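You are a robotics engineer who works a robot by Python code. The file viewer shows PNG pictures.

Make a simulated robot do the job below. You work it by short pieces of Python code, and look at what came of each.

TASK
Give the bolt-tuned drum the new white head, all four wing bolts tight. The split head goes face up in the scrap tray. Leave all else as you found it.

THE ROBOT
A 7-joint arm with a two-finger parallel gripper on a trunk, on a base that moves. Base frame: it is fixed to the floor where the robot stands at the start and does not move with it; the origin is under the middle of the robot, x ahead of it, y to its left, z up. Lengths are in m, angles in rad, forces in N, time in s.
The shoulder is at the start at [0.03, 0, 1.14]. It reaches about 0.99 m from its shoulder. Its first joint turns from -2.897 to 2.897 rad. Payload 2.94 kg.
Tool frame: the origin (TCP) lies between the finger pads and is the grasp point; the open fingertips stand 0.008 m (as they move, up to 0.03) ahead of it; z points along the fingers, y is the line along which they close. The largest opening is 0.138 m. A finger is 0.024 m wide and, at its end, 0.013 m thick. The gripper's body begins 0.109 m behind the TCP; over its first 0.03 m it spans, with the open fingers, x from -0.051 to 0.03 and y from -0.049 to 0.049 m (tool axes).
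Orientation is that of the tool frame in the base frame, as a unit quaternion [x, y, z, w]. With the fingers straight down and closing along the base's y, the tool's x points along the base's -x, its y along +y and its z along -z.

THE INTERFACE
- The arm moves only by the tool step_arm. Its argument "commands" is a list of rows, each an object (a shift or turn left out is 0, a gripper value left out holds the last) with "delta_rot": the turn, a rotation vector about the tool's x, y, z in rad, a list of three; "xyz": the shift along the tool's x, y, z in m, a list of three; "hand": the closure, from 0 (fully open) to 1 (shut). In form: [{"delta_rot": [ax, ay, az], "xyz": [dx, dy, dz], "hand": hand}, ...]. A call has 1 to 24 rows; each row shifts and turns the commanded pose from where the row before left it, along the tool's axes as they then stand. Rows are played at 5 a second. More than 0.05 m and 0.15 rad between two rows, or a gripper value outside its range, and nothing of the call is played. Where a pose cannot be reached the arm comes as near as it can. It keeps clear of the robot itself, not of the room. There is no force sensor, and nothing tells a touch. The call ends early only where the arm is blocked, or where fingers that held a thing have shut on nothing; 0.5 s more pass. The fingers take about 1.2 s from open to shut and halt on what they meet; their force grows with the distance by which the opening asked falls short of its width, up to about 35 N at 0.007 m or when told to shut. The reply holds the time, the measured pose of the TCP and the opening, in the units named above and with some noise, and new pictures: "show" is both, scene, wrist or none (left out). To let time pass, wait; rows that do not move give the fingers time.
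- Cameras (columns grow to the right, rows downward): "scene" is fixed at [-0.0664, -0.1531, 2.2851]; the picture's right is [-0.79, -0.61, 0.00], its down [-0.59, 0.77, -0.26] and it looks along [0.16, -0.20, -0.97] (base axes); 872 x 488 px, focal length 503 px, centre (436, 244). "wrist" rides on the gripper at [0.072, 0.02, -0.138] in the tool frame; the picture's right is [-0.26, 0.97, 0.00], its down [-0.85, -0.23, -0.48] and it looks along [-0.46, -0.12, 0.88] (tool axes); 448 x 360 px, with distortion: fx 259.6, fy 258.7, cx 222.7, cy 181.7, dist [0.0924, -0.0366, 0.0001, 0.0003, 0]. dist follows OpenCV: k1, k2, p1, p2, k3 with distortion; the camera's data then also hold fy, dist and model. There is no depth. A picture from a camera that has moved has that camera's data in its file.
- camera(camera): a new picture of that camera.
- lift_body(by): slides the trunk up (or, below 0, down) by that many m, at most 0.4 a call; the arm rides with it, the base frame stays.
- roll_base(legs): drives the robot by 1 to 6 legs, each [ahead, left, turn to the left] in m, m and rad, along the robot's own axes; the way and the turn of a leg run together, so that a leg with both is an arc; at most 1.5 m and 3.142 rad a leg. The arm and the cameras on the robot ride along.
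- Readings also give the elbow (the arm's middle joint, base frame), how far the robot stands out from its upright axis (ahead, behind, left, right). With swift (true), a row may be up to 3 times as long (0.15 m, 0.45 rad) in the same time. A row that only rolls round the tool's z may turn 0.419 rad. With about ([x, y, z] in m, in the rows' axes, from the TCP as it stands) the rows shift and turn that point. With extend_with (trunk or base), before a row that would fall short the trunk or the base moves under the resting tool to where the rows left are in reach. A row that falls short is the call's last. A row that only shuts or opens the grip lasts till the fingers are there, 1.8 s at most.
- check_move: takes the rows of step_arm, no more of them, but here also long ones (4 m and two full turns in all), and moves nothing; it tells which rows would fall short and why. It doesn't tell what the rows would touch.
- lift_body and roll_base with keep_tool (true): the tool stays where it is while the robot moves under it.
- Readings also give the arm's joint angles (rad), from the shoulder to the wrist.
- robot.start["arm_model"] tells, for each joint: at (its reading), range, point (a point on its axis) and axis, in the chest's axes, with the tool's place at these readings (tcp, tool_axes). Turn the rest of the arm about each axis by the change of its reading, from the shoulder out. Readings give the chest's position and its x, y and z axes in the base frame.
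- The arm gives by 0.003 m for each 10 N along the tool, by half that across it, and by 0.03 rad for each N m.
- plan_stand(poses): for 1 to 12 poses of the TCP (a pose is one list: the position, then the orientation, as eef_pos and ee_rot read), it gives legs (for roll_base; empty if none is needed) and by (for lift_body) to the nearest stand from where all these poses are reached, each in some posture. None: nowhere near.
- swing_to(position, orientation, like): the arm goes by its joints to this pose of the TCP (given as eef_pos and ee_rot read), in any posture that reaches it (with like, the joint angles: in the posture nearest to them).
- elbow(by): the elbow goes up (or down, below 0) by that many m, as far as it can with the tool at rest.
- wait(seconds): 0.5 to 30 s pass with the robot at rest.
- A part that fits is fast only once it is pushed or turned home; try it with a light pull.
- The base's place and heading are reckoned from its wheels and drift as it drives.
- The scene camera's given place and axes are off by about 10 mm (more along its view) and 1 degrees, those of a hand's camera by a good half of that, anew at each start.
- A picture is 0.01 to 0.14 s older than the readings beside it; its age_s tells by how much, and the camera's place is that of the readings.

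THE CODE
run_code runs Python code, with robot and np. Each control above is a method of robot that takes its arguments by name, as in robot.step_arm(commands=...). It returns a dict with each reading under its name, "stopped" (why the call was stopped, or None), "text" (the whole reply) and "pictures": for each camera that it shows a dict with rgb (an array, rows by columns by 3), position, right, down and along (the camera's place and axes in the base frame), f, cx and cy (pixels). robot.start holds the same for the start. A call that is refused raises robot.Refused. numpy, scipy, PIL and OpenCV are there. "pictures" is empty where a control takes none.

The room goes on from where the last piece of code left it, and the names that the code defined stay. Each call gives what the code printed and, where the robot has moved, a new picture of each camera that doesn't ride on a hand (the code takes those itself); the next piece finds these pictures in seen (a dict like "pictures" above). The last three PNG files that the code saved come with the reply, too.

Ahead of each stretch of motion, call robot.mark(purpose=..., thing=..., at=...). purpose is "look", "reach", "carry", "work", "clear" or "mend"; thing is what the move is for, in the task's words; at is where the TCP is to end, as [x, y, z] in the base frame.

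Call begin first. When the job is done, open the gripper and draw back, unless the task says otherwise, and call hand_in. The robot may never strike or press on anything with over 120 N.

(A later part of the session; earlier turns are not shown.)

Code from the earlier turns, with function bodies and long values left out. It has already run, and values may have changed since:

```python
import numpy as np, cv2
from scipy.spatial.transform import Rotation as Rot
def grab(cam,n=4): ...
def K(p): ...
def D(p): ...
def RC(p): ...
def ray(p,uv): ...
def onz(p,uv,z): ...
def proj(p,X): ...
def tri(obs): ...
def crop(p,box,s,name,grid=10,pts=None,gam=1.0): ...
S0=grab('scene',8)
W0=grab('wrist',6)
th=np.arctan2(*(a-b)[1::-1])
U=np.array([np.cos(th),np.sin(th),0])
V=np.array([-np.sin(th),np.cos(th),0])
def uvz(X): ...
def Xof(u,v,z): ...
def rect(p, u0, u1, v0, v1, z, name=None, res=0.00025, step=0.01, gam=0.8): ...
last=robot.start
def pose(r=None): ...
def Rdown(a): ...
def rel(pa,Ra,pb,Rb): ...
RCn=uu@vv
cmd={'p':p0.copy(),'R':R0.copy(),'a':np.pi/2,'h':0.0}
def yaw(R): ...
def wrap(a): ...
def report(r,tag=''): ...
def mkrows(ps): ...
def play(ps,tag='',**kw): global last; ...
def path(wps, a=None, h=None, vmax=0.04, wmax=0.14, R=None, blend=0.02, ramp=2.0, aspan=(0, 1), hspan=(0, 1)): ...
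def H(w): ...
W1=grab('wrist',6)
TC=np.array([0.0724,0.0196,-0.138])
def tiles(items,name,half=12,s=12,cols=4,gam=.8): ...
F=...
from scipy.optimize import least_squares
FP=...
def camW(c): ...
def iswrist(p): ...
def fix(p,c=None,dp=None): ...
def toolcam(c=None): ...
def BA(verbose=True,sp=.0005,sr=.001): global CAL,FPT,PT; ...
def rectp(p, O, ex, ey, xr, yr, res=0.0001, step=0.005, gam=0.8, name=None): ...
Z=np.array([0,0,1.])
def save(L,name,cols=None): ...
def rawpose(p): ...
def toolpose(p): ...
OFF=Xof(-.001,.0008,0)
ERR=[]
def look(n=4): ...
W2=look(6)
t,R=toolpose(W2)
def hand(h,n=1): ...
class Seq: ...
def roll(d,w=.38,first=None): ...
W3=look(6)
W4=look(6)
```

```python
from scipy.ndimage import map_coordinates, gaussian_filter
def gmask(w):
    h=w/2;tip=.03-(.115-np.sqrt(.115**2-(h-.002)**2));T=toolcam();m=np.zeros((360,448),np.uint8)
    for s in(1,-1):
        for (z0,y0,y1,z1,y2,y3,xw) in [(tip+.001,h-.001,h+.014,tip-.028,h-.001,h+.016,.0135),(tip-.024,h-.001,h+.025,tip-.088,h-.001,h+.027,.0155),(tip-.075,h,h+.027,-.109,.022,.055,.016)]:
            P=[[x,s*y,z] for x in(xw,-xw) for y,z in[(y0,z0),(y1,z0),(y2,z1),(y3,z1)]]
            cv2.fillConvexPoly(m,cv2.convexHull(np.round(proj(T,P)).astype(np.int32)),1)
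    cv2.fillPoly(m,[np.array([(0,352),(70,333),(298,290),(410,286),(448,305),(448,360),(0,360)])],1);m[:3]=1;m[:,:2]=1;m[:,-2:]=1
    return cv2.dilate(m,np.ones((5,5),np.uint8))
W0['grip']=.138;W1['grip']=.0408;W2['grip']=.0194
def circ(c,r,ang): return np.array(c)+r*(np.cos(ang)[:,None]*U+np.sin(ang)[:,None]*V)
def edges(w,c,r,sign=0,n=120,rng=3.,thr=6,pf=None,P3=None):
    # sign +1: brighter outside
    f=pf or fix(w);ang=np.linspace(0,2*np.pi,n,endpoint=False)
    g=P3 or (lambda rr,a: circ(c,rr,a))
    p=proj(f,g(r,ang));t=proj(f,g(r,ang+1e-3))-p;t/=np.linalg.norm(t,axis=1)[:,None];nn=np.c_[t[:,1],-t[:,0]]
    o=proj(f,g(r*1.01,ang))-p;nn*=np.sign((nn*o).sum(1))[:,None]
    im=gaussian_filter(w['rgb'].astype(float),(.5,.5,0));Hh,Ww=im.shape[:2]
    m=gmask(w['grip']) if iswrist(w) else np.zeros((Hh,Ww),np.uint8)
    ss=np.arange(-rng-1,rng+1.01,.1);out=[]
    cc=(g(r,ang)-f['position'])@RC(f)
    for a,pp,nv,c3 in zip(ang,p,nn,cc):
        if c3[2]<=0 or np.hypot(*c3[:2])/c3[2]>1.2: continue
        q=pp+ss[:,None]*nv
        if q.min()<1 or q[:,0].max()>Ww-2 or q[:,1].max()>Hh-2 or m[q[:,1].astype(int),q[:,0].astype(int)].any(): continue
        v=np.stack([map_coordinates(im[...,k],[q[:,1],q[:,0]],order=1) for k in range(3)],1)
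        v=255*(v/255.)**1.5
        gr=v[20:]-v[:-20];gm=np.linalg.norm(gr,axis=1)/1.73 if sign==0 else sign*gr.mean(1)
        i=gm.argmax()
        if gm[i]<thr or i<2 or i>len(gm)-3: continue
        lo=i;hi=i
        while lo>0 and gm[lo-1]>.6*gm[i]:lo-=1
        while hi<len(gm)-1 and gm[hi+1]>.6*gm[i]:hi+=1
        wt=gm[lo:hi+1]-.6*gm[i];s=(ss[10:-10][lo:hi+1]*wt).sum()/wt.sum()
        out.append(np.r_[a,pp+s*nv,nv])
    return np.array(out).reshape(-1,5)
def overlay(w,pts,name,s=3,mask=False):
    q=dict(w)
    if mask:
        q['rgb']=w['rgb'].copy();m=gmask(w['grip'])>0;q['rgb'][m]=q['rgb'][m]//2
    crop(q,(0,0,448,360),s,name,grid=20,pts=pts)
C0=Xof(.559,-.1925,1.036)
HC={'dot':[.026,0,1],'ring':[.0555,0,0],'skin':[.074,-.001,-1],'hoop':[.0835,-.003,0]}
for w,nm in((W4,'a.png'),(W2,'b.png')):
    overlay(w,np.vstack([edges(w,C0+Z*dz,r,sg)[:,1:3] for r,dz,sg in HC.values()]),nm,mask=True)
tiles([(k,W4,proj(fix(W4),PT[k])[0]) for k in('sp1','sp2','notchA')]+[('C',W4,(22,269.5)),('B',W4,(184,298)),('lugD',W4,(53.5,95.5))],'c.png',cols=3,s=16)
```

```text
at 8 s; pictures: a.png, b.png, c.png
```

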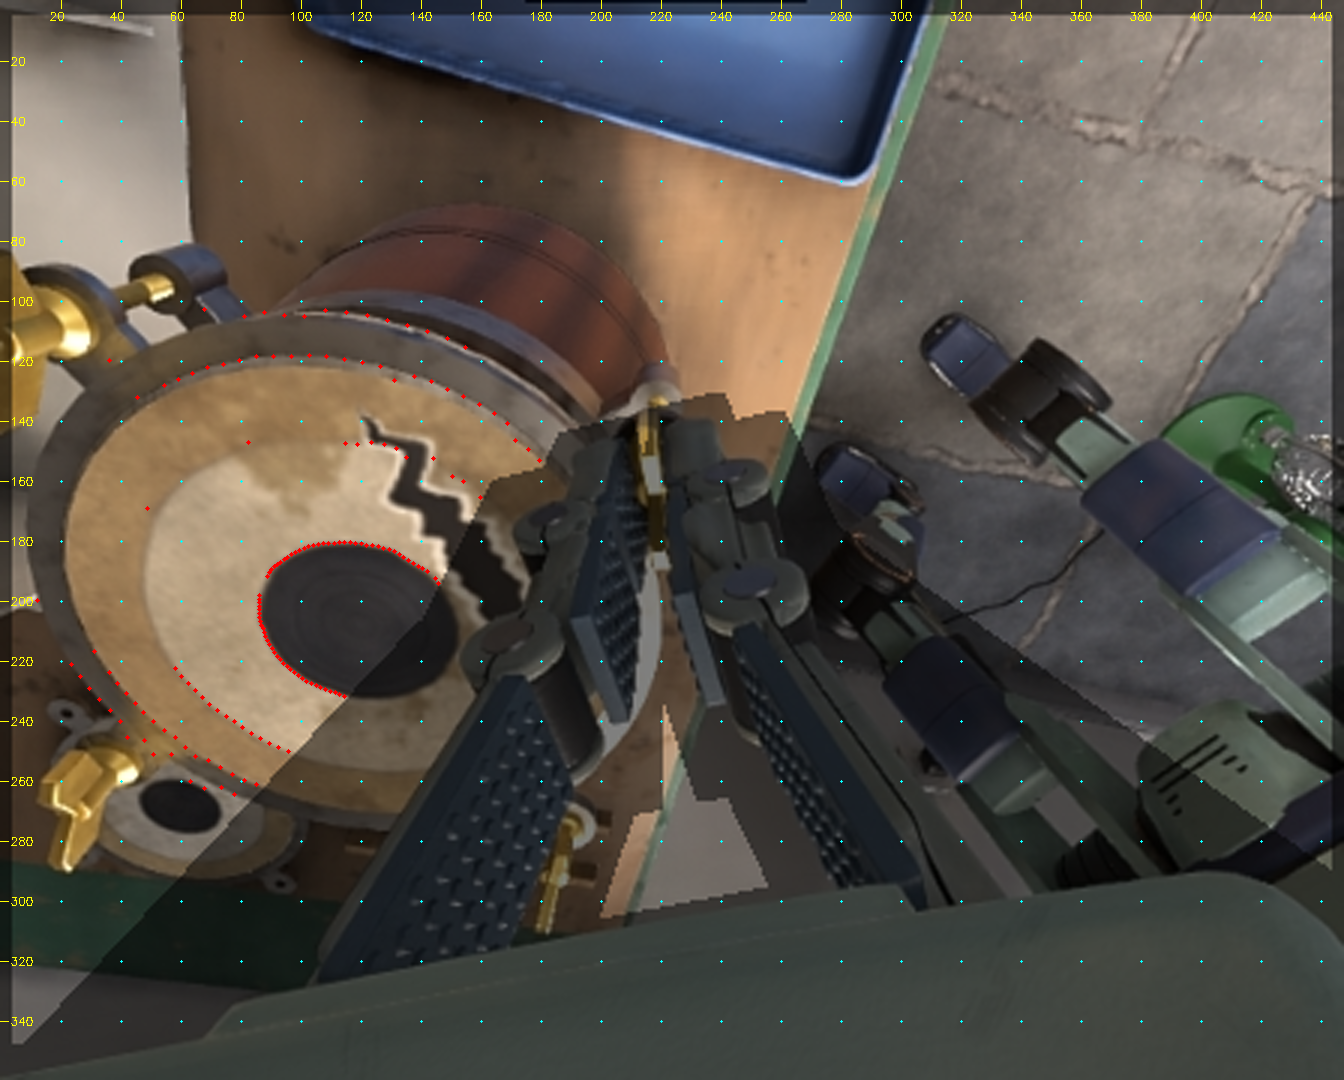

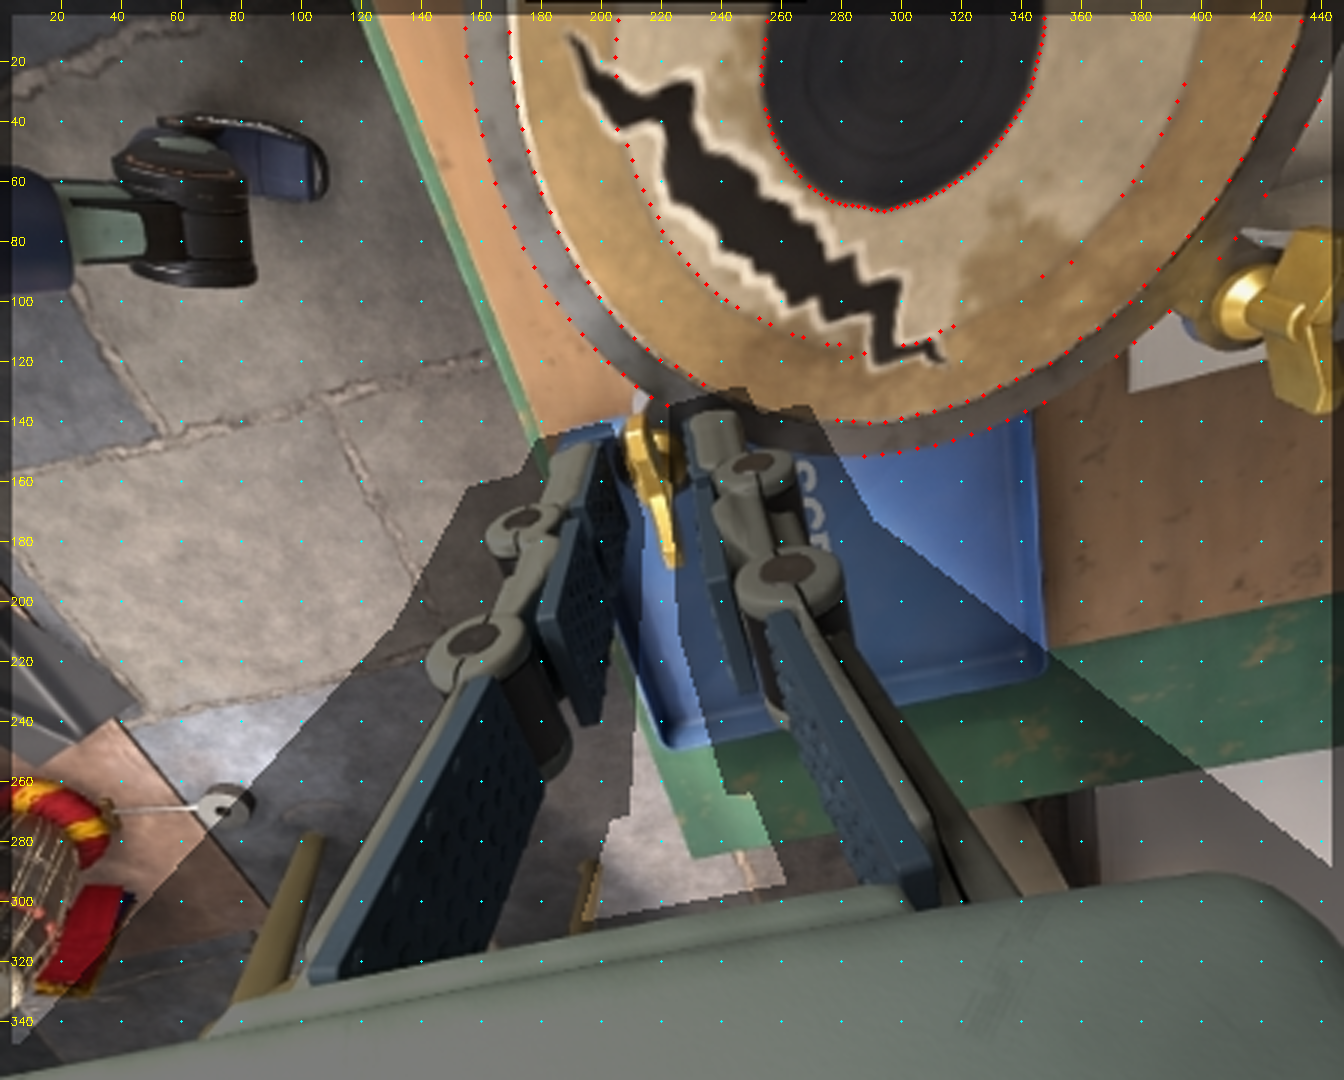

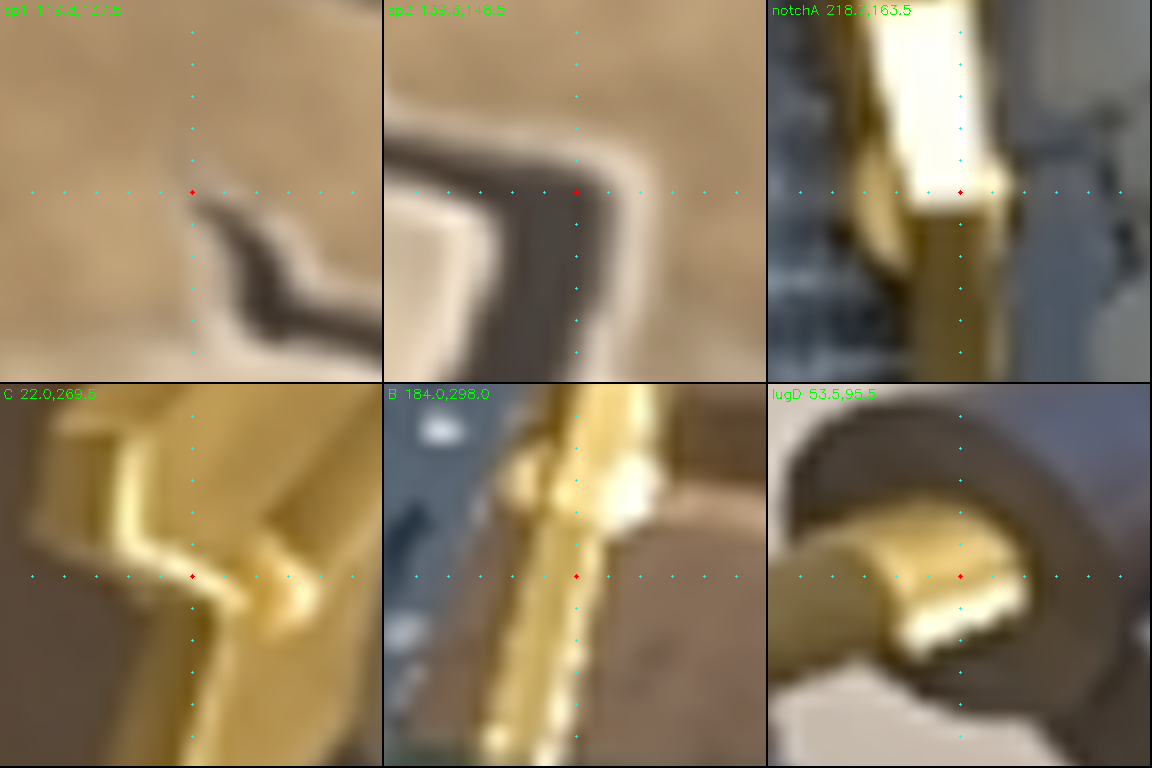

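```python
def gmask(w):
    h=w/2;tip=.03-(.115-np.sqrt(.115**2-(h-.002)**2));T=toolcam();m=np.zeros((360,448),np.uint8)
    for s in(1,-1):
        for (z0,y0,y1,z1,y2,y3,xw) in [(tip,h,h+.013,tip-.028,h,h+.013,.0125),(tip-.027,h,h+.021,tip-.084,h,h+.022,.014),(tip-.075,h+.003,h+.021,-.109,.006+.45*h,.022+.45*h,.0135)]:
            P=[[x,s*y,z] for x in(xw,-xw) for y,z in[(y0,z0),(y1,z0),(y2,z1),(y3,z1)]]
            cv2.fillConvexPoly(m,cv2.convexHull(np.round(proj(T,P)).astype(np.int32)),1)
    cv2.fillPoly(m,[np.array([(0,355),(70,335),(298,293),(410,288),(448,308),(448,360),(0,360)])],1)
    m=cv2.dilate(m,np.ones((3,3),np.uint8));m[:2]=1
    return m
F['sp1'].append((W4,(119.9,137.9)));F['sp2'].append((W4,(140.3,148.4)))
F['notchC']=[(W4,(21.7,271.8)),(S0,(151,289))];F['notchB']=[(W4,(183.6,294.3)),(S0,(202,305))]
EOB=[]
def addcirc(w,cn,c=None):
    c=PT[cn] if c is None else c
    for nm,sg in(('dot',1),('ring',-1)):
        e=edges(w,c,RAD[nm],sg,n=60 if nm=='dot' else 90,rng=3 if iswrist(w) else 2)
        if len(e): EOB.append((w,cn,nm,e))
RAD={'dot':.026,'ring':.0555};PT['cOld']=C0
for w in(W1,W2,W4,S0): addcirc(w,'cOld')
EXTRA=lambda P:[(P['notch'+k][2]-P['notchA'][2])/.0002 for k in 'BCD']+[(P[k][2]-P['cOld'][2])/.0002 for k in('sp1','sp2','sp3')]
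def BA(verbose=True,sp=.0006,sr=.001):
    global CAL,PT,FPT
    names=list(F)+sorted({e[1] for e in EOB}-set(F));views=[];rn=sorted({e[2] for e in EOB})
    for p in [p for k in F for p,_ in F[k]]+[e[0] for e in EOB]:
        if iswrist(p) and not any(p is v for v in views): views.append(p)
    nv=len(views);c0=CAL.copy()
    X0=[PT[k] if k in PT else tri([(fix(p),uv) for p,uv in F[k]])[0] for k in names];T=toolcam(c0);G0=[]
    for nm,l,r_,pr in FP:
        o,d=ray(T,l);x=-.012 if nm.endswith('-') else .012;X=o+d*(x-o[0])/d[0];X[1]=abs(X[1]);G0.append(X)
    x0=np.r_[c0,np.zeros(6*nv),np.ravel(X0),np.ravel(G0),[RAD[k] for k in rn]]
    i1=12+6*nv;i2=i1+3*len(names);i3=i2+3*len(FP)
    def un(x): return x[:12],x[12:i1].reshape(-1,6),x[i1:i2].reshape(-1,3),x[i2:i3].reshape(-1,3),dict(zip(rn,x[i3:]))
    def res(x,pr_=False):
        c,dp,X,G,rad=un(x);out=[c[:3]/.004,c[3:6]/.01,c[6:9]/.012,c[9:12]/.015,(dp[:,:3]/sp).ravel(),(dp[:,3:]/sr).ravel()]
        fx={id(v):fix(v,c,dp[i]) for i,v in enumerate(views)};sc=fix(S0,c);P=dict(zip(names,X))
        for k in F:
            e=[proj(fx.get(id(p),sc),P[k])[0]-uv for p,uv in F[k]];out+=[a/.4 for a in e]
            if pr_: print(k,uvz(P[k]),np.round(e,1).tolist())
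        for w,cn,nm,e in EOB:
            r_=((proj(fx.get(id(w),sc),circ(P[cn],rad[nm],e[:,0]))-e[:,1:3])*e[:,3:5]).sum(1);out.append(r_/(.5 if iswrist(w) else 1.))
            if pr_: print(cn,uvz(P[cn]),nm,len(e),'med',np.median(abs(r_)).round(2))
        out.append(EXTRA(P))
        T=toolcam(c);g={}
        for (nm,l,r_,pr),Gk in zip(FP,G):
            g[nm]=Gk;e=[proj(T,Gk*[1,-1,1])[0]-l]
            if r_ is not None: e.append(proj(T,Gk)[0]-r_)
            out+=[a/.3 for a in e]+[[(Gk[i]-m)/s] for i,(m,s) in pr.items()]
            if nm.endswith('-'): out.append((Gk*[-1,1,1]-g[nm[:-1]])/.0002)
            if nm[0]=='d' and nm!='d1': out.append([(Gk[0]-g['d1'][0])/.0001])
            if nm[0]=='t' and nm not in('t1','t1-') and not nm.endswith('-'): out.append([(Gk[0]-g['t1'][0])/.0002])
            if pr_: print(nm,Gk,np.round(e,1).tolist())
        return np.concatenate(out)
    s=least_squares(res,x0,loss='soft_l1',f_scale=1.5,x_scale=.002,max_nfev=25);c,dp,X,G,rad=un(s.x)
    CAL=c;PT.update(zip(names,X));FPT={f[0]:g for f,g in zip(FP,G)};RAD.update(rad)
    for v,d in zip(views,dp): v['dp']=d
    sd=np.sqrt(np.diag(np.linalg.pinv(s.jac.T@s.jac)))
    if verbose: res(s.x,True)
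    print('cal',c,'\nsd',sd[:12],RAD);print('dp',np.round(dp*1e3,1))
    print('sd',{k:np.round(d*1e3,1).tolist() for k,d in zip(names,un(sd)[2]) if k[0] in 'nhc'})
BA()
def zon(w,uv,P):
    # height at which the ray passes the vertical through P, and the sideways miss
    o,d=ray(fix(w),uv);t=((P-o)[:2]@d[:2])/(d[:2]@d[:2]);X=o+t*d;return X[2],uvz(X-P)
print(zon(W4,(218.2,164.5),PT['notchA']),zon(W2,(218.2,165.3),PT['notchA']))
print('lug top',zon(W4,(54,95.3),PT['notchD']),'thread top',zon(W4,(48,97),PT['notchD']))
```

```text
notchA [ 0.4905 -0.2612  1.0533] [[0.1, 0.5], [-0.2, 0.4], [-0.4, -0.7], [-0.2, -0.4]]
sp1 [ 0.5621 -0.2541  1.0349] [[-0.0, 0.2], [0.7, -0.1], [-0.3, -0.6], [0.1, 0.1], [1.1, 0.3]]
sp2 [ 0.5478 -0.2498  1.0349] [[0.4, -0.6], [0.6, 0.5], [0.5, -0.4], [0.4, -0.1], [0.6, 0.3]]
sp3 [ 0.498  -0.1726  1.0349] [[0.1, -0.2], [-0.4, 0.8], [-0.1, 0.3]]
stand [ 0.717  -0.3841  0.8033] [[0.1, 0.1], [-0.1, -0.3], [0.1, -0.3], [0.0, 0.1]]
bench [ 0.3985 -0.7029  0.7876] [[-0.8, -1.7], [0.4, 0.2], [-0.6, 0.6], [0.3, 0.1]]
disc [-0.6803 -1.1821  0.0498] [[0.3, 0.2], [0.0, 0.0], [-0.2, -0.1]]
notchD [ 0.6279 -0.2598  1.0533] [[-0.1, -0.1], [-0.5, -0.5], [-0.0, 0.0]]
h1 [ 0.4609 -0.0153  0.8331] [[0.1, 0.0], [0.0, 0.0]]
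h2 [ 0.5108 -0.0143  0.8329] [[-0.0, -0.0], [-0.0, -0.0]]
notchC [ 0.6243 -0.1209  1.0534] [[0.0, -0.2], [-0.1, 0.5]]
notchB [ 0.4881 -0.1238  1.0533] [[0.0, -0.0], [-0.0, 0.1]]
cOld [ 0.5581 -0.1921  1.0349] dot 37 med 0.23
cOld [ 0.5581 -0.1921  1.0349] ring 40 med 0.31
cOld [ 0.5581 -0.1921  1.0349] dot 33 med 0.29
cOld [ 0.5581 -0.1921  1.0349] ring 30 med 0.27
cOld [ 0.5581 -0.1921  1.0349] dot 47 med 0.16
cOld [ 0.5581 -0.1921  1.0349] ring 29 med 0.19
cOld [ 0.5581 -0.1921  1.0349] dot 60 med 0.15
cOld [ 0.5581 -0.1921  1.0349] ring 88 med 0.19
d1 [ 0.0132  0.0336 -0.0064] [[-0.1, -0.1], [-0.0, 0.1]]
p1 [ 0.0134  0.0345 -0.0465] [[-0.0, -0.1], [0.0, 0.1]]
t1 [0.0116 0.0204 0.0288] [[0.1, 0.1], [0.1, -0.0]]
t1- [-0.0116  0.0204  0.0288] [[0.0, -0.1]]
d0 [ 0.0132  0.0818 -0.0278] [[0.0, -0.0], [0.0, 0.0]]
t0 [0.0115 0.0685 0.0084] [[-0.1, -0.3], [-0.1, 0.2]]
t0- [-0.0115  0.0684  0.0085] [[0.0, 0.8], [0.0, -0.3]]
d2 [ 0.0132  0.0232 -0.0072] [[0.0, 0.1], [0.0, -0.1]]
cal [ 0.0018  0.0022 -0.006  -0.016   0.0086 -0.0037  0.0058 -0.0159 -0.0139
  0.0019 -0.0126 -0.0151] 
sd [0.0007 0.0005 0.002  0.0026 0.0021 0.001  0.0063 0.0062 0.0084 0.004
 0.0037 0.0028] {'dot': np.float64(0.02643930895756336), 'ring': np.float64(0.05473656486262888)}
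dp [[-0.2  0.5  0.6 -0.4  0.1  0.4]
 [-0.2 -0.7  0.   0.3 -0.3 -2.3]
 [-0.2  0.1 -0.   0.3  0.1 -0.1]
 [ 0.7  0.1 -0.5 -0.2 -0.   0.9]]
sd {'notchA': [0.4, 0.5, 1.8], 'notchD': [1.0, 0.7, 1.8], 'h1': [1.3, 3.0, 5.0], 'h2': [1.5, 3.1, 5.0], 'notchC': [0.8, 1.6, 1.8], 'notchB': [0.7, 1.2, 1.8], 'cOld': [0.5, 0.9, 1.8]}
(np.float64(1.0529610218069443), array([ 0.0013,  0.0003, -0.0004])) (np.float64(1.0539540344807632), array([ 0.0001, -0.    ,  0.0006]))
lug top (np.float64(0.9943533930183099), array([-0.0015,  0.0023, -0.059 ])) thread top (np.float64(1.0022463255668548), array([-0.0014,  0.002 , -0.0511]))
at 8 s; pictures: none, as the robot has not moved
```

```python
def reg(w,cn='cOld',verbose=True,c=None):
    # the tool's place from the head's printed circles
    c=PT[cn] if c is None else c
    w['dp']=np.zeros(6)
    for it in range(3):
        E=[(nm,edges(w,c,RAD[nm],sg,n=120,rng=4 if it==0 else 2)) for nm,sg in(('dot',1),('ring',-1))]
        def res(d):
            f=fix(w,dp=np.r_[d,0,0,0])
            return np.concatenate([((proj(f,circ(c,RAD[nm],e[:,0]))-e[:,1:3])*e[:,3:5]).sum(1)/.4 for nm,e in E if len(e)]+[d/.003])
        s=least_squares(res,w['dp'][:3],loss='cauchy',x_scale=.001);w['dp']=np.r_[s.x,0,0,0]
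    t=toolpose(w)[0]+s.x
    if verbose: print('  reg tool',uvz(t),'vs cmd',np.round(uvz(t-w.get('cmd',t))*1e3,1),'n',[len(e) for _,e in E],'med',(np.median(abs(s.fun))*.4).round(2))
    return t
def shift(Sa,Sb,uv,h=8):
    x,y=int(uv[0]),int(uv[1]);a=cv2.cvtColor(Sa['rgb'],cv2.COLOR_RGB2GRAY).astype(np.float32);b=cv2.cvtColor(Sb['rgb'],cv2.COLOR_RGB2GRAY).astype(np.float32)
    M=np.array([[1,0,x-h],[0,1,y-h]],np.float32)
    try: cc,M=cv2.findTransformECC(a[y-h:y+h+1,x-h:x+h+1],b,M,cv2.MOTION_TRANSLATION,(3,100,1e-5),None,1)
    except Exception as e: return None
    return np.round(M[:,2]-[x-h,y-h],2),round(cc,3)
S2=grab('scene',4);print(shift(S0,S2,(152,289)),shift(S0,S2,(203,305)))
for w in(W2,W3,W4): reg(w)
play(path([cmd['p']+Z*.002],a=th+np.radians(235)),'pull')
W5=look(6);reg(W5)
S2=grab('scene',4);print(shift(S0,S2,(152,289)),shift(S0,S2,(203,305)))
crop(W5,(165,100,315,220),7,'b.png')
```

```text
(array([0.01, 0.02]), 0.992) (array([-0.06,  0.01]), 0.964)
  reg tool [ 0.4905 -0.2609  1.0716] vs cmd [-1.2  1.   0.2] n [69, 53] med 0.26
  reg tool [ 0.4908 -0.2611  1.0715] vs cmd [-0.9  0.8  0.1] n [69, 53] med 0.25
  reg tool [ 0.4924 -0.2611  1.071 ] vs cmd [ 0.7  0.8 -0.4] n [100, 71] med 0.17
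pull t=9.3 uvz [ 0.4899 -0.2597  1.0725] err(mm) [-1.8  2.1 -0.9] a=235.0 roterr [ 0.0002  0.002  -0.0009] grip 0.0095 q [0.389, 0.478, 0.363, 1.513, -0.178, 1.182, -2.894] 
  tool [ 0.4907 -0.2607  1.0727] err [-1.1  1.5 -1.4] rot [-0.0004 -0.001   0.0011]
  reg tool [ 0.4917 -0.2614  1.0721] vs cmd [ 0.   0.5 -1.3] n [117, 95] med 0.19
(array([0.01, 0.06]), 0.989) (array([ 0.06, -0.07]), 0.985)
at 9 s; pictures: scene, b.png
```

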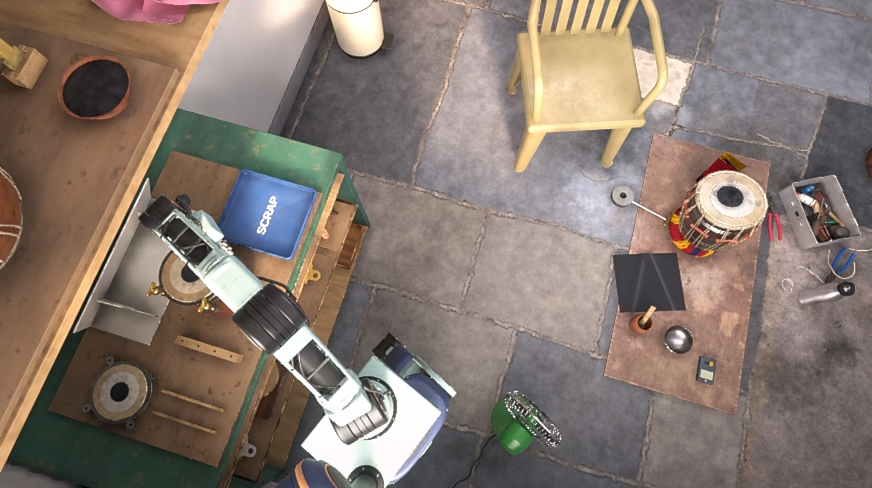

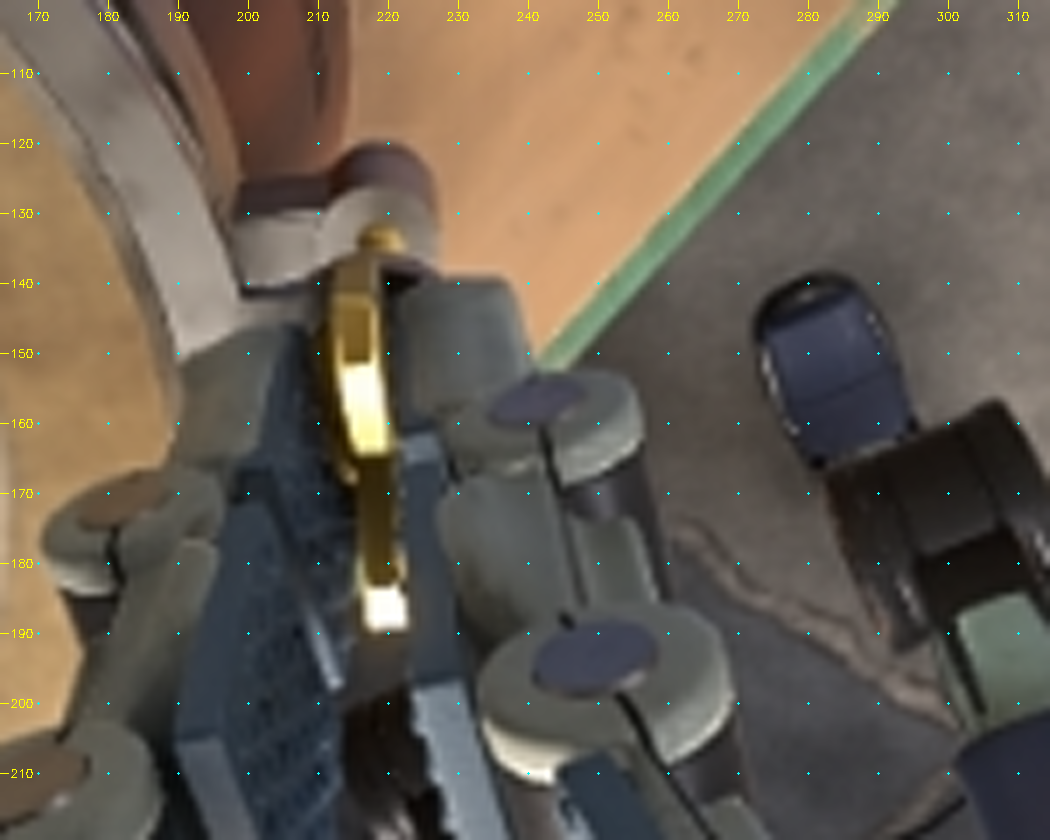

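```python
def roll(d,dz0=0.,dz1=0.,w=.40,dxy=None):
    # a roll about the upright with short rows at both ends, which carry small shifts
    s=np.sign(d);A=abs(d)
    if A<=.28: st=[A/2]*2
    elif A<=.84+.2: n=int(np.ceil((A-.28)/.28));st=[.14]+[(A-.28)/n]*n+[.14]
    else: n=int(np.ceil((A-.84)/w));st=[.14,.28]+[(A-.84)/n]*n+[.28,.14]
    out=[];p=cmd['p']+Z*dz0+(0 if dxy is None else dxy)
    for i,f in enumerate(np.cumsum(st)):
        out.append((p+(Z*dz1 if i==len(st)-1 else 0),Rot.from_rotvec(Z*s*f).as_matrix()@cmd['R'],cmd['a']+s*f,None))
    return out
with Seq() as s:
    s.add(hand(H(.048)));s.add(roll(-2*np.pi,dz0=-.0014));s.add(hand(1.))
play(s.ps,'back');W6=look(4);reg(W6)
crop(W6,(165,100,315,220),7,'a.png')
if .007<last['grip_width']<.012:
    play(roll(2*np.pi,dz0=.001,dz1=.002),'turn');W7=look(4);reg(W7)
    crop(W7,(165,100,315,220),7,'b.png')
```

```text
back t=14.8 uvz [ 0.491  -0.2595  1.0728] err(mm) [-0.7  2.4  0.8] a=-125.0 roterr [-0.0002 -0.002   0.0033] grip 0.0095 q [-0.459, 0.602, -0.876, 1.508, 0.476, 1.257, 2.913] 
  tool [ 0.4914 -0.2606  1.0722] err [0.3 1.7 0.4] rot [ 0.0009 -0.0003  0.0036]
  reg tool [ 0.4909 -0.2607  1.0727] vs cmd [-0.8  1.2  0.7] n [117, 96] med 0.19
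turn t=18.8 uvz [ 0.491  -0.2603  1.0717] err(mm) [-0.7  1.6 -3.3] a=235.0 roterr [-0.004   0.0005 -0.0009] grip 0.0095 q [0.391, 0.478, 0.368, 1.506, -0.183, 1.19, -2.892] 
  tool [ 0.4909 -0.2607  1.0738] err [-0.7  1.5 -2.3] rot [-0.0026 -0.0008 -0.0002]
  reg tool [ 0.4923 -0.2617  1.0735] vs cmd [ 0.6  0.1 -1.5] n [117, 96] med 0.21
at 19 s; pictures: scene, a.png, b.png
```

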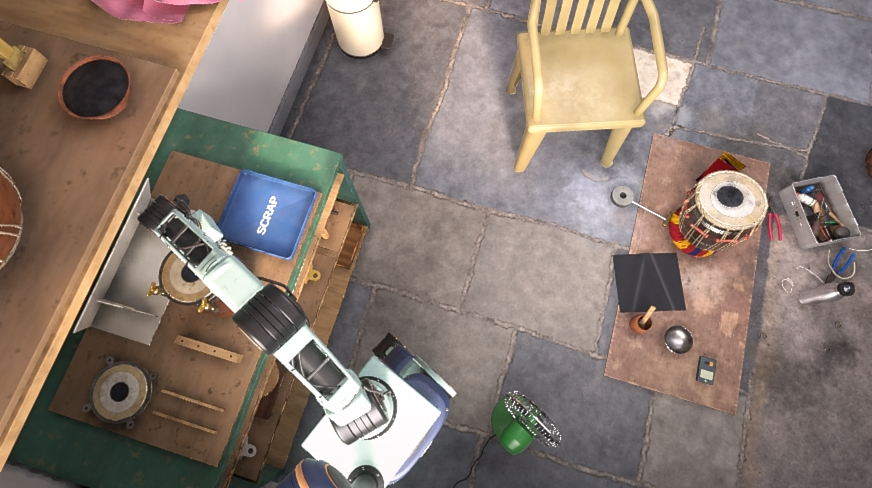

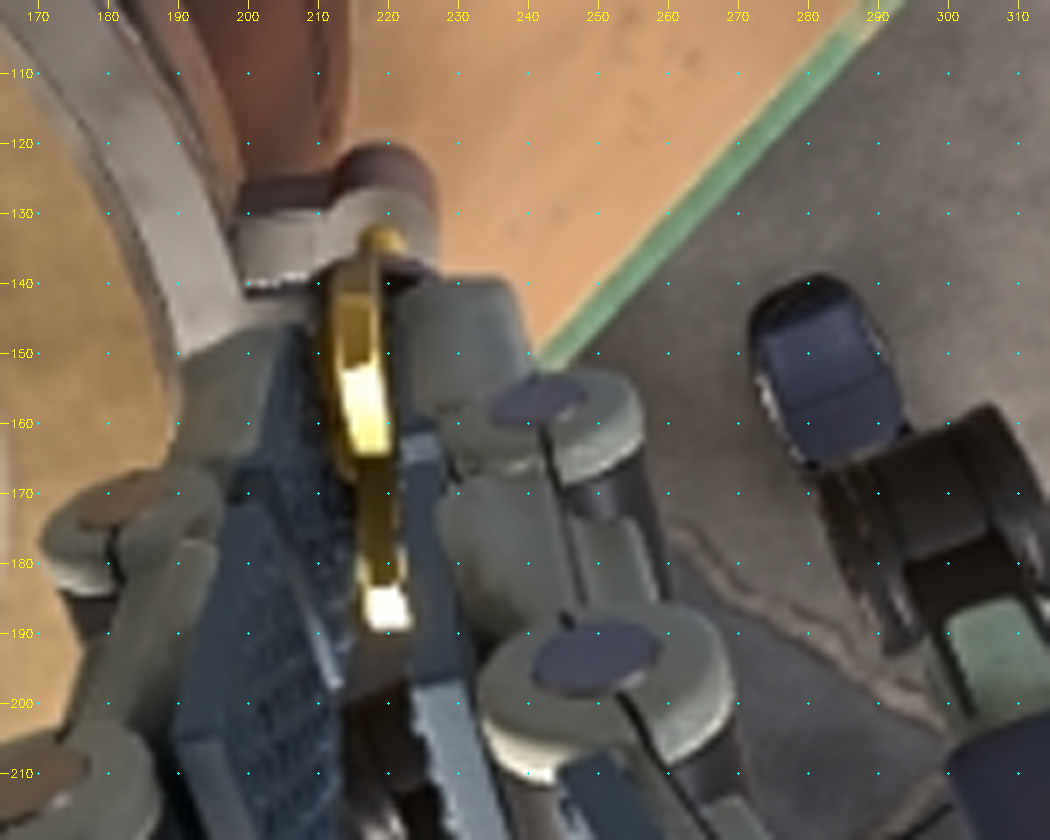

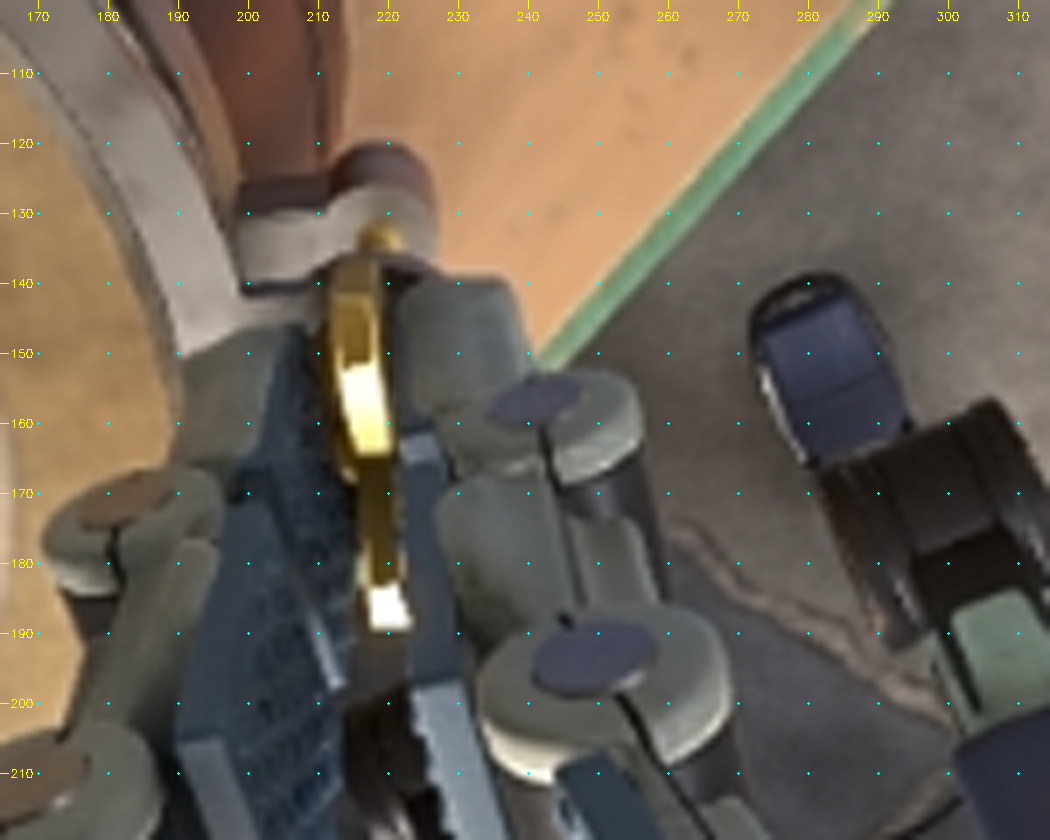

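```python
with Seq() as s:
    s.add(hand(H(.048)));s.add(roll(-2*np.pi,dz0=-.0022));s.add(hand(1.))
play(s.ps,'back');W6=look(4);reg(W6)
if .007<last['grip_width']<.012:
    play(roll(2*np.pi,dz0=.001,dz1=.0025),'turn');W7=look(4);reg(W7)
    crop(W7,(165,100,315,220),7,'b.png')
S2=grab('scene',4);print(shift(S0,S2,(152,289)),shift(S0,S2,(203,305)))
```

```text
back t=24.3 uvz [ 0.4907 -0.2602  1.0714] err(mm) [-1.   1.6 -1.4] a=-125.0 roterr [ 0.0022  0.0017 -0.0029] grip 0.0095 q [-0.454, 0.595, -0.864, 1.51, 0.468, 1.251, 2.911] 
  tool [ 0.4908 -0.2607  1.0724] err [-0.9  1.5 -0.8] rot [ 0.0023  0.0024 -0.0016]
  reg tool [ 0.4905 -0.2605  1.0735] vs cmd [-1.2  1.4  0.7] n [117, 95] med 0.19
turn t=28.5 uvz [ 0.4903 -0.2592  1.0742] err(mm) [-1.4  2.6 -2.1] a=235.0 roterr [-0.0042 -0.0015 -0.0029] grip 0.0095 q [0.408, 0.482, 0.391, 1.506, -0.194, 1.194, -2.885] 
  tool [ 0.4907 -0.2606  1.0752] err [-1.   1.7 -2.2] rot [-0.0038 -0.0015 -0.0029]
  reg tool [ 0.4913 -0.2609  1.0746] vs cmd [-0.4  0.9 -1.7] n [117, 96] med 0.19
(array([0.02, 0.06]), 0.989) (array([ 0.08, -0.09]), 0.985)
at 28 s; pictures: scene, b.png
```

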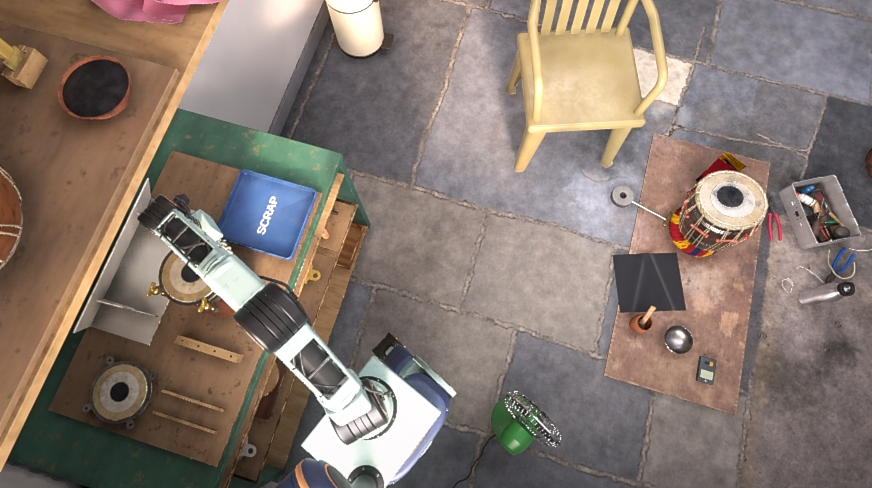

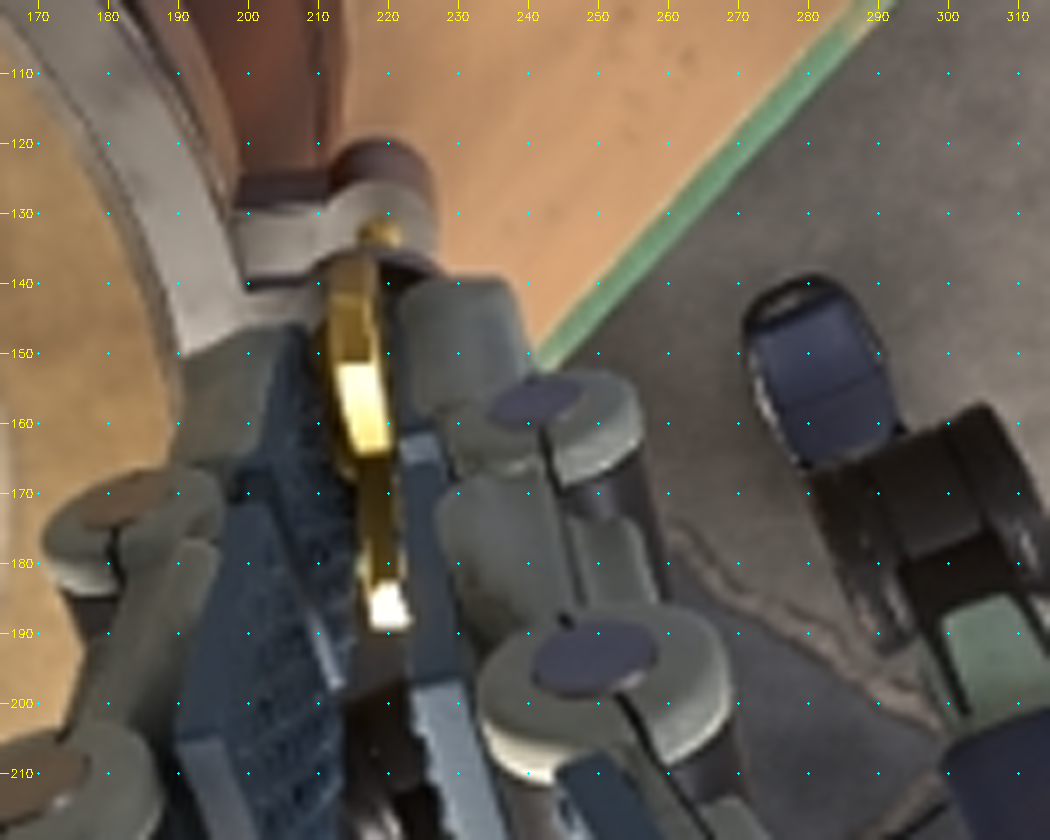

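```python
play(path([cmd['p']+Z*.002]),'pull');W8=look(4);reg(W8)
S2=grab('scene',4);print(shift(S0,S2,(152,289)),shift(S0,S2,(203,305)))
print('wing in hand',shift(W7,W8,(217,160),6),shift(W5,W7,(217,160),6),shift(W5,W6,(217,160),6))
crop(W8,(0,0,448,360),3,'b.png',grid=20)
```

```text
pull t=28.8 uvz [ 0.4903 -0.2592  1.0743] err(mm) [-1.4  2.6 -4. ] a=235.0 roterr [-0.0042 -0.0015 -0.0029] grip 0.0095 q [0.408, 0.482, 0.391, 1.504, -0.194, 1.196, -2.885] 
  tool [ 0.4907 -0.2606  1.0762] err [-1.   1.7 -4.2] rot [-0.0041 -0.0033 -0.0024]
  reg tool [ 0.4909 -0.2605  1.0746] vs cmd [-0.8  1.4 -3.7] n [117, 96] med 0.19
(array([0.01, 0.05]), 0.989) (array([ 0.07, -0.09]), 0.986)
wing in hand (array([-0.01,  0.01]), 0.999) (array([-0.14, -0.23]), 0.995) (array([-0.31, -0.38]), 0.992)
at 29 s; pictures: scene, b.png
```

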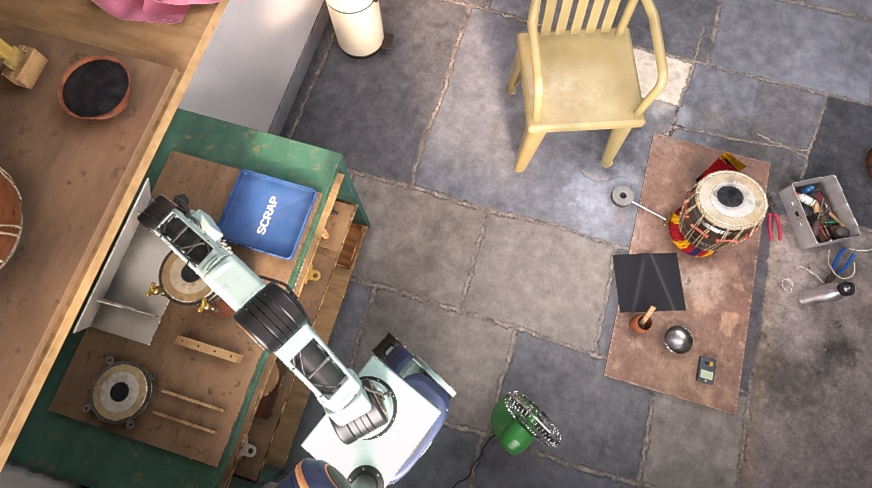

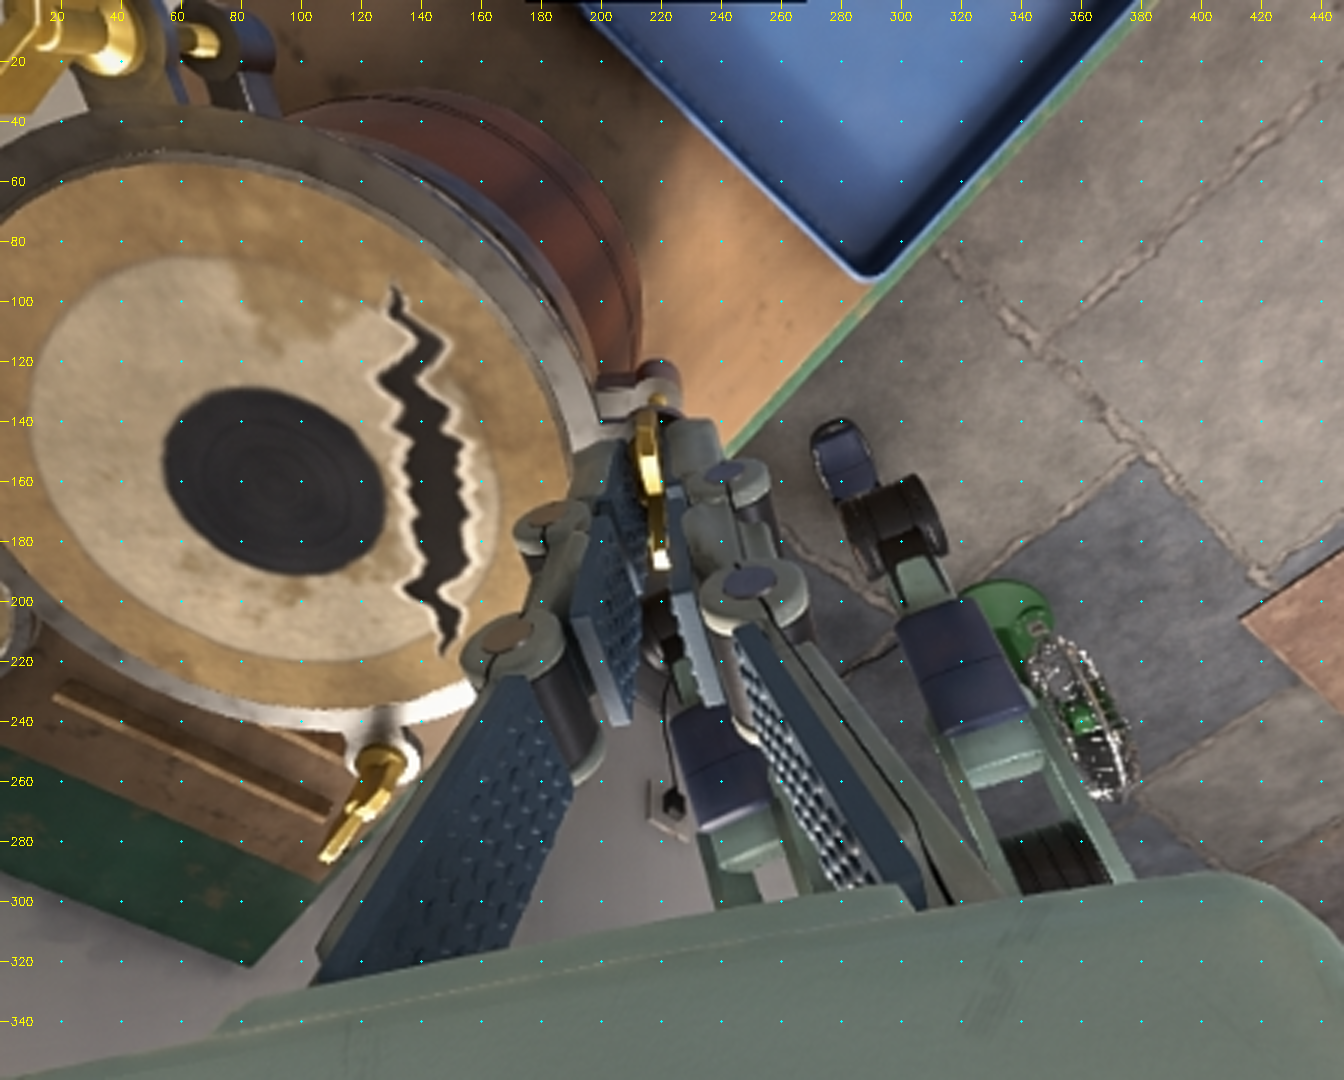

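```python
with Seq() as s:
    s.add(hand(H(.048)));s.add(roll(-2*np.pi,dz0=1.0736-cmd['p'][2]));s.add(hand(1.))
play(s.ps,'back');W6=look(4);reg(W6)
if .007<last['grip_width']<.012:
    play(roll(np.radians(170),dz0=.001,dz1=.003),'turn');W7=look(4);t=reg(W7)
    crop(W7,(0,0,448,360),3,'b.png',grid=20)
```

```text
back t=34.4 uvz [ 0.4918 -0.2614  1.0726] err(mm) [ 0.   0.5 -1. ] a=-125.0 roterr [-0.0002 -0.002   0.0033] grip 0.0095 q [-0.464, 0.604, -0.88, 1.506, 0.476, 1.258, 2.913] 
  tool [ 0.4907 -0.261   1.0731] err [-1.   0.9 -0.9] rot [-0.0012 -0.0035  0.0051]
  reg tool [ 0.4908 -0.2604  1.0735] vs cmd [-0.9  1.4 -0.1] n [117, 96] med 0.2
turn t=36.8 uvz [ 0.4919 -0.2614  1.0731] err(mm) [ 0.1  0.4 -4.5] a=45.0 roterr [-0.0028 -0.0035  0.0011] grip 0.0095 q [-0.051, 0.463, -0.248, 1.511, 0.119, 1.18, 0.202] 
  tool [ 0.491  -0.2606  1.0756] err [-0.4  1.7 -4. ] rot [-0.0005 -0.0006  0.0009]
  reg tool [ 0.4924 -0.2624  1.0734] vs cmd [ 0.7 -0.5 -4.2] n [118, 106] med 0.25
at 37 s; pictures: scene, b.png
```

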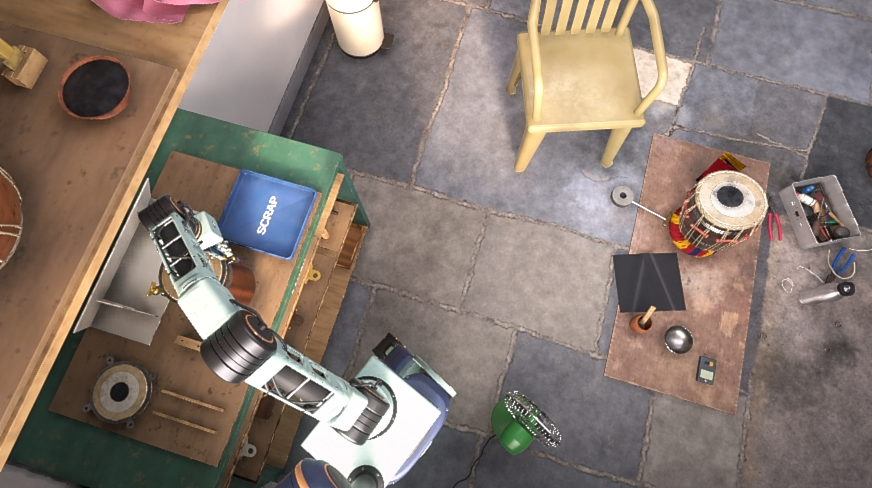

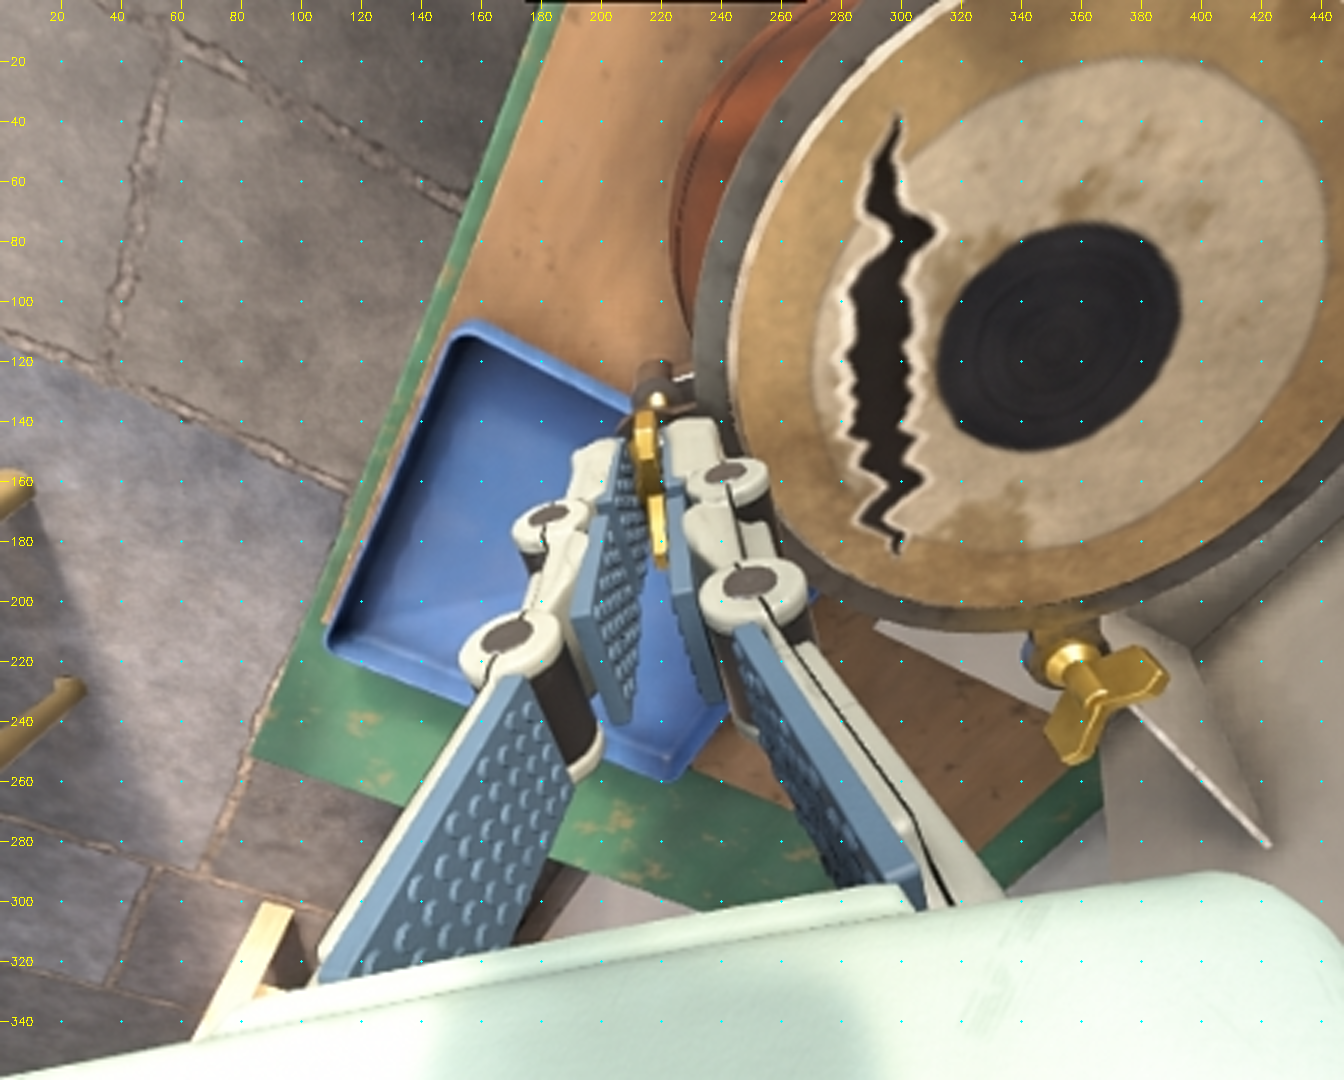

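```python
for w in (W6,W8): print('wing',shift(W5,w,(217,160),6),'lug',shift(W5,w,(218,127),7),'ear',shift(W5,w,(224,135),3))
W9=W7
F['sp1'].append((W9,(299.5,184.0)));F['sp3'].append((W9,(298.7,38.0)));F['sp2'].append((W9,(287.3,172.3)))
tiles([(k,w,proj(fix(w),PT[k])[0]) for w,ks in((W9,('sp1','sp2','sp3','notchD','stand','bench','notchA')),(W5,('sp1','sp2','sp3','notchB','notchA'))) for k in ks],'c.png',cols=4,s=14)
```

```text
wing (array([-0.29,  0.1 ]), 0.991) lug (array([-0.07, -0.5 ]), 0.981) ear (array([-0.4 , -0.78]), 0.984)
wing (array([-0.14, -0.24]), 0.993) lug (array([-0.18, -0.76]), 0.986) ear (array([-0.17, -1.1 ]), 0.982)
at 37 s; pictures: c.png
```

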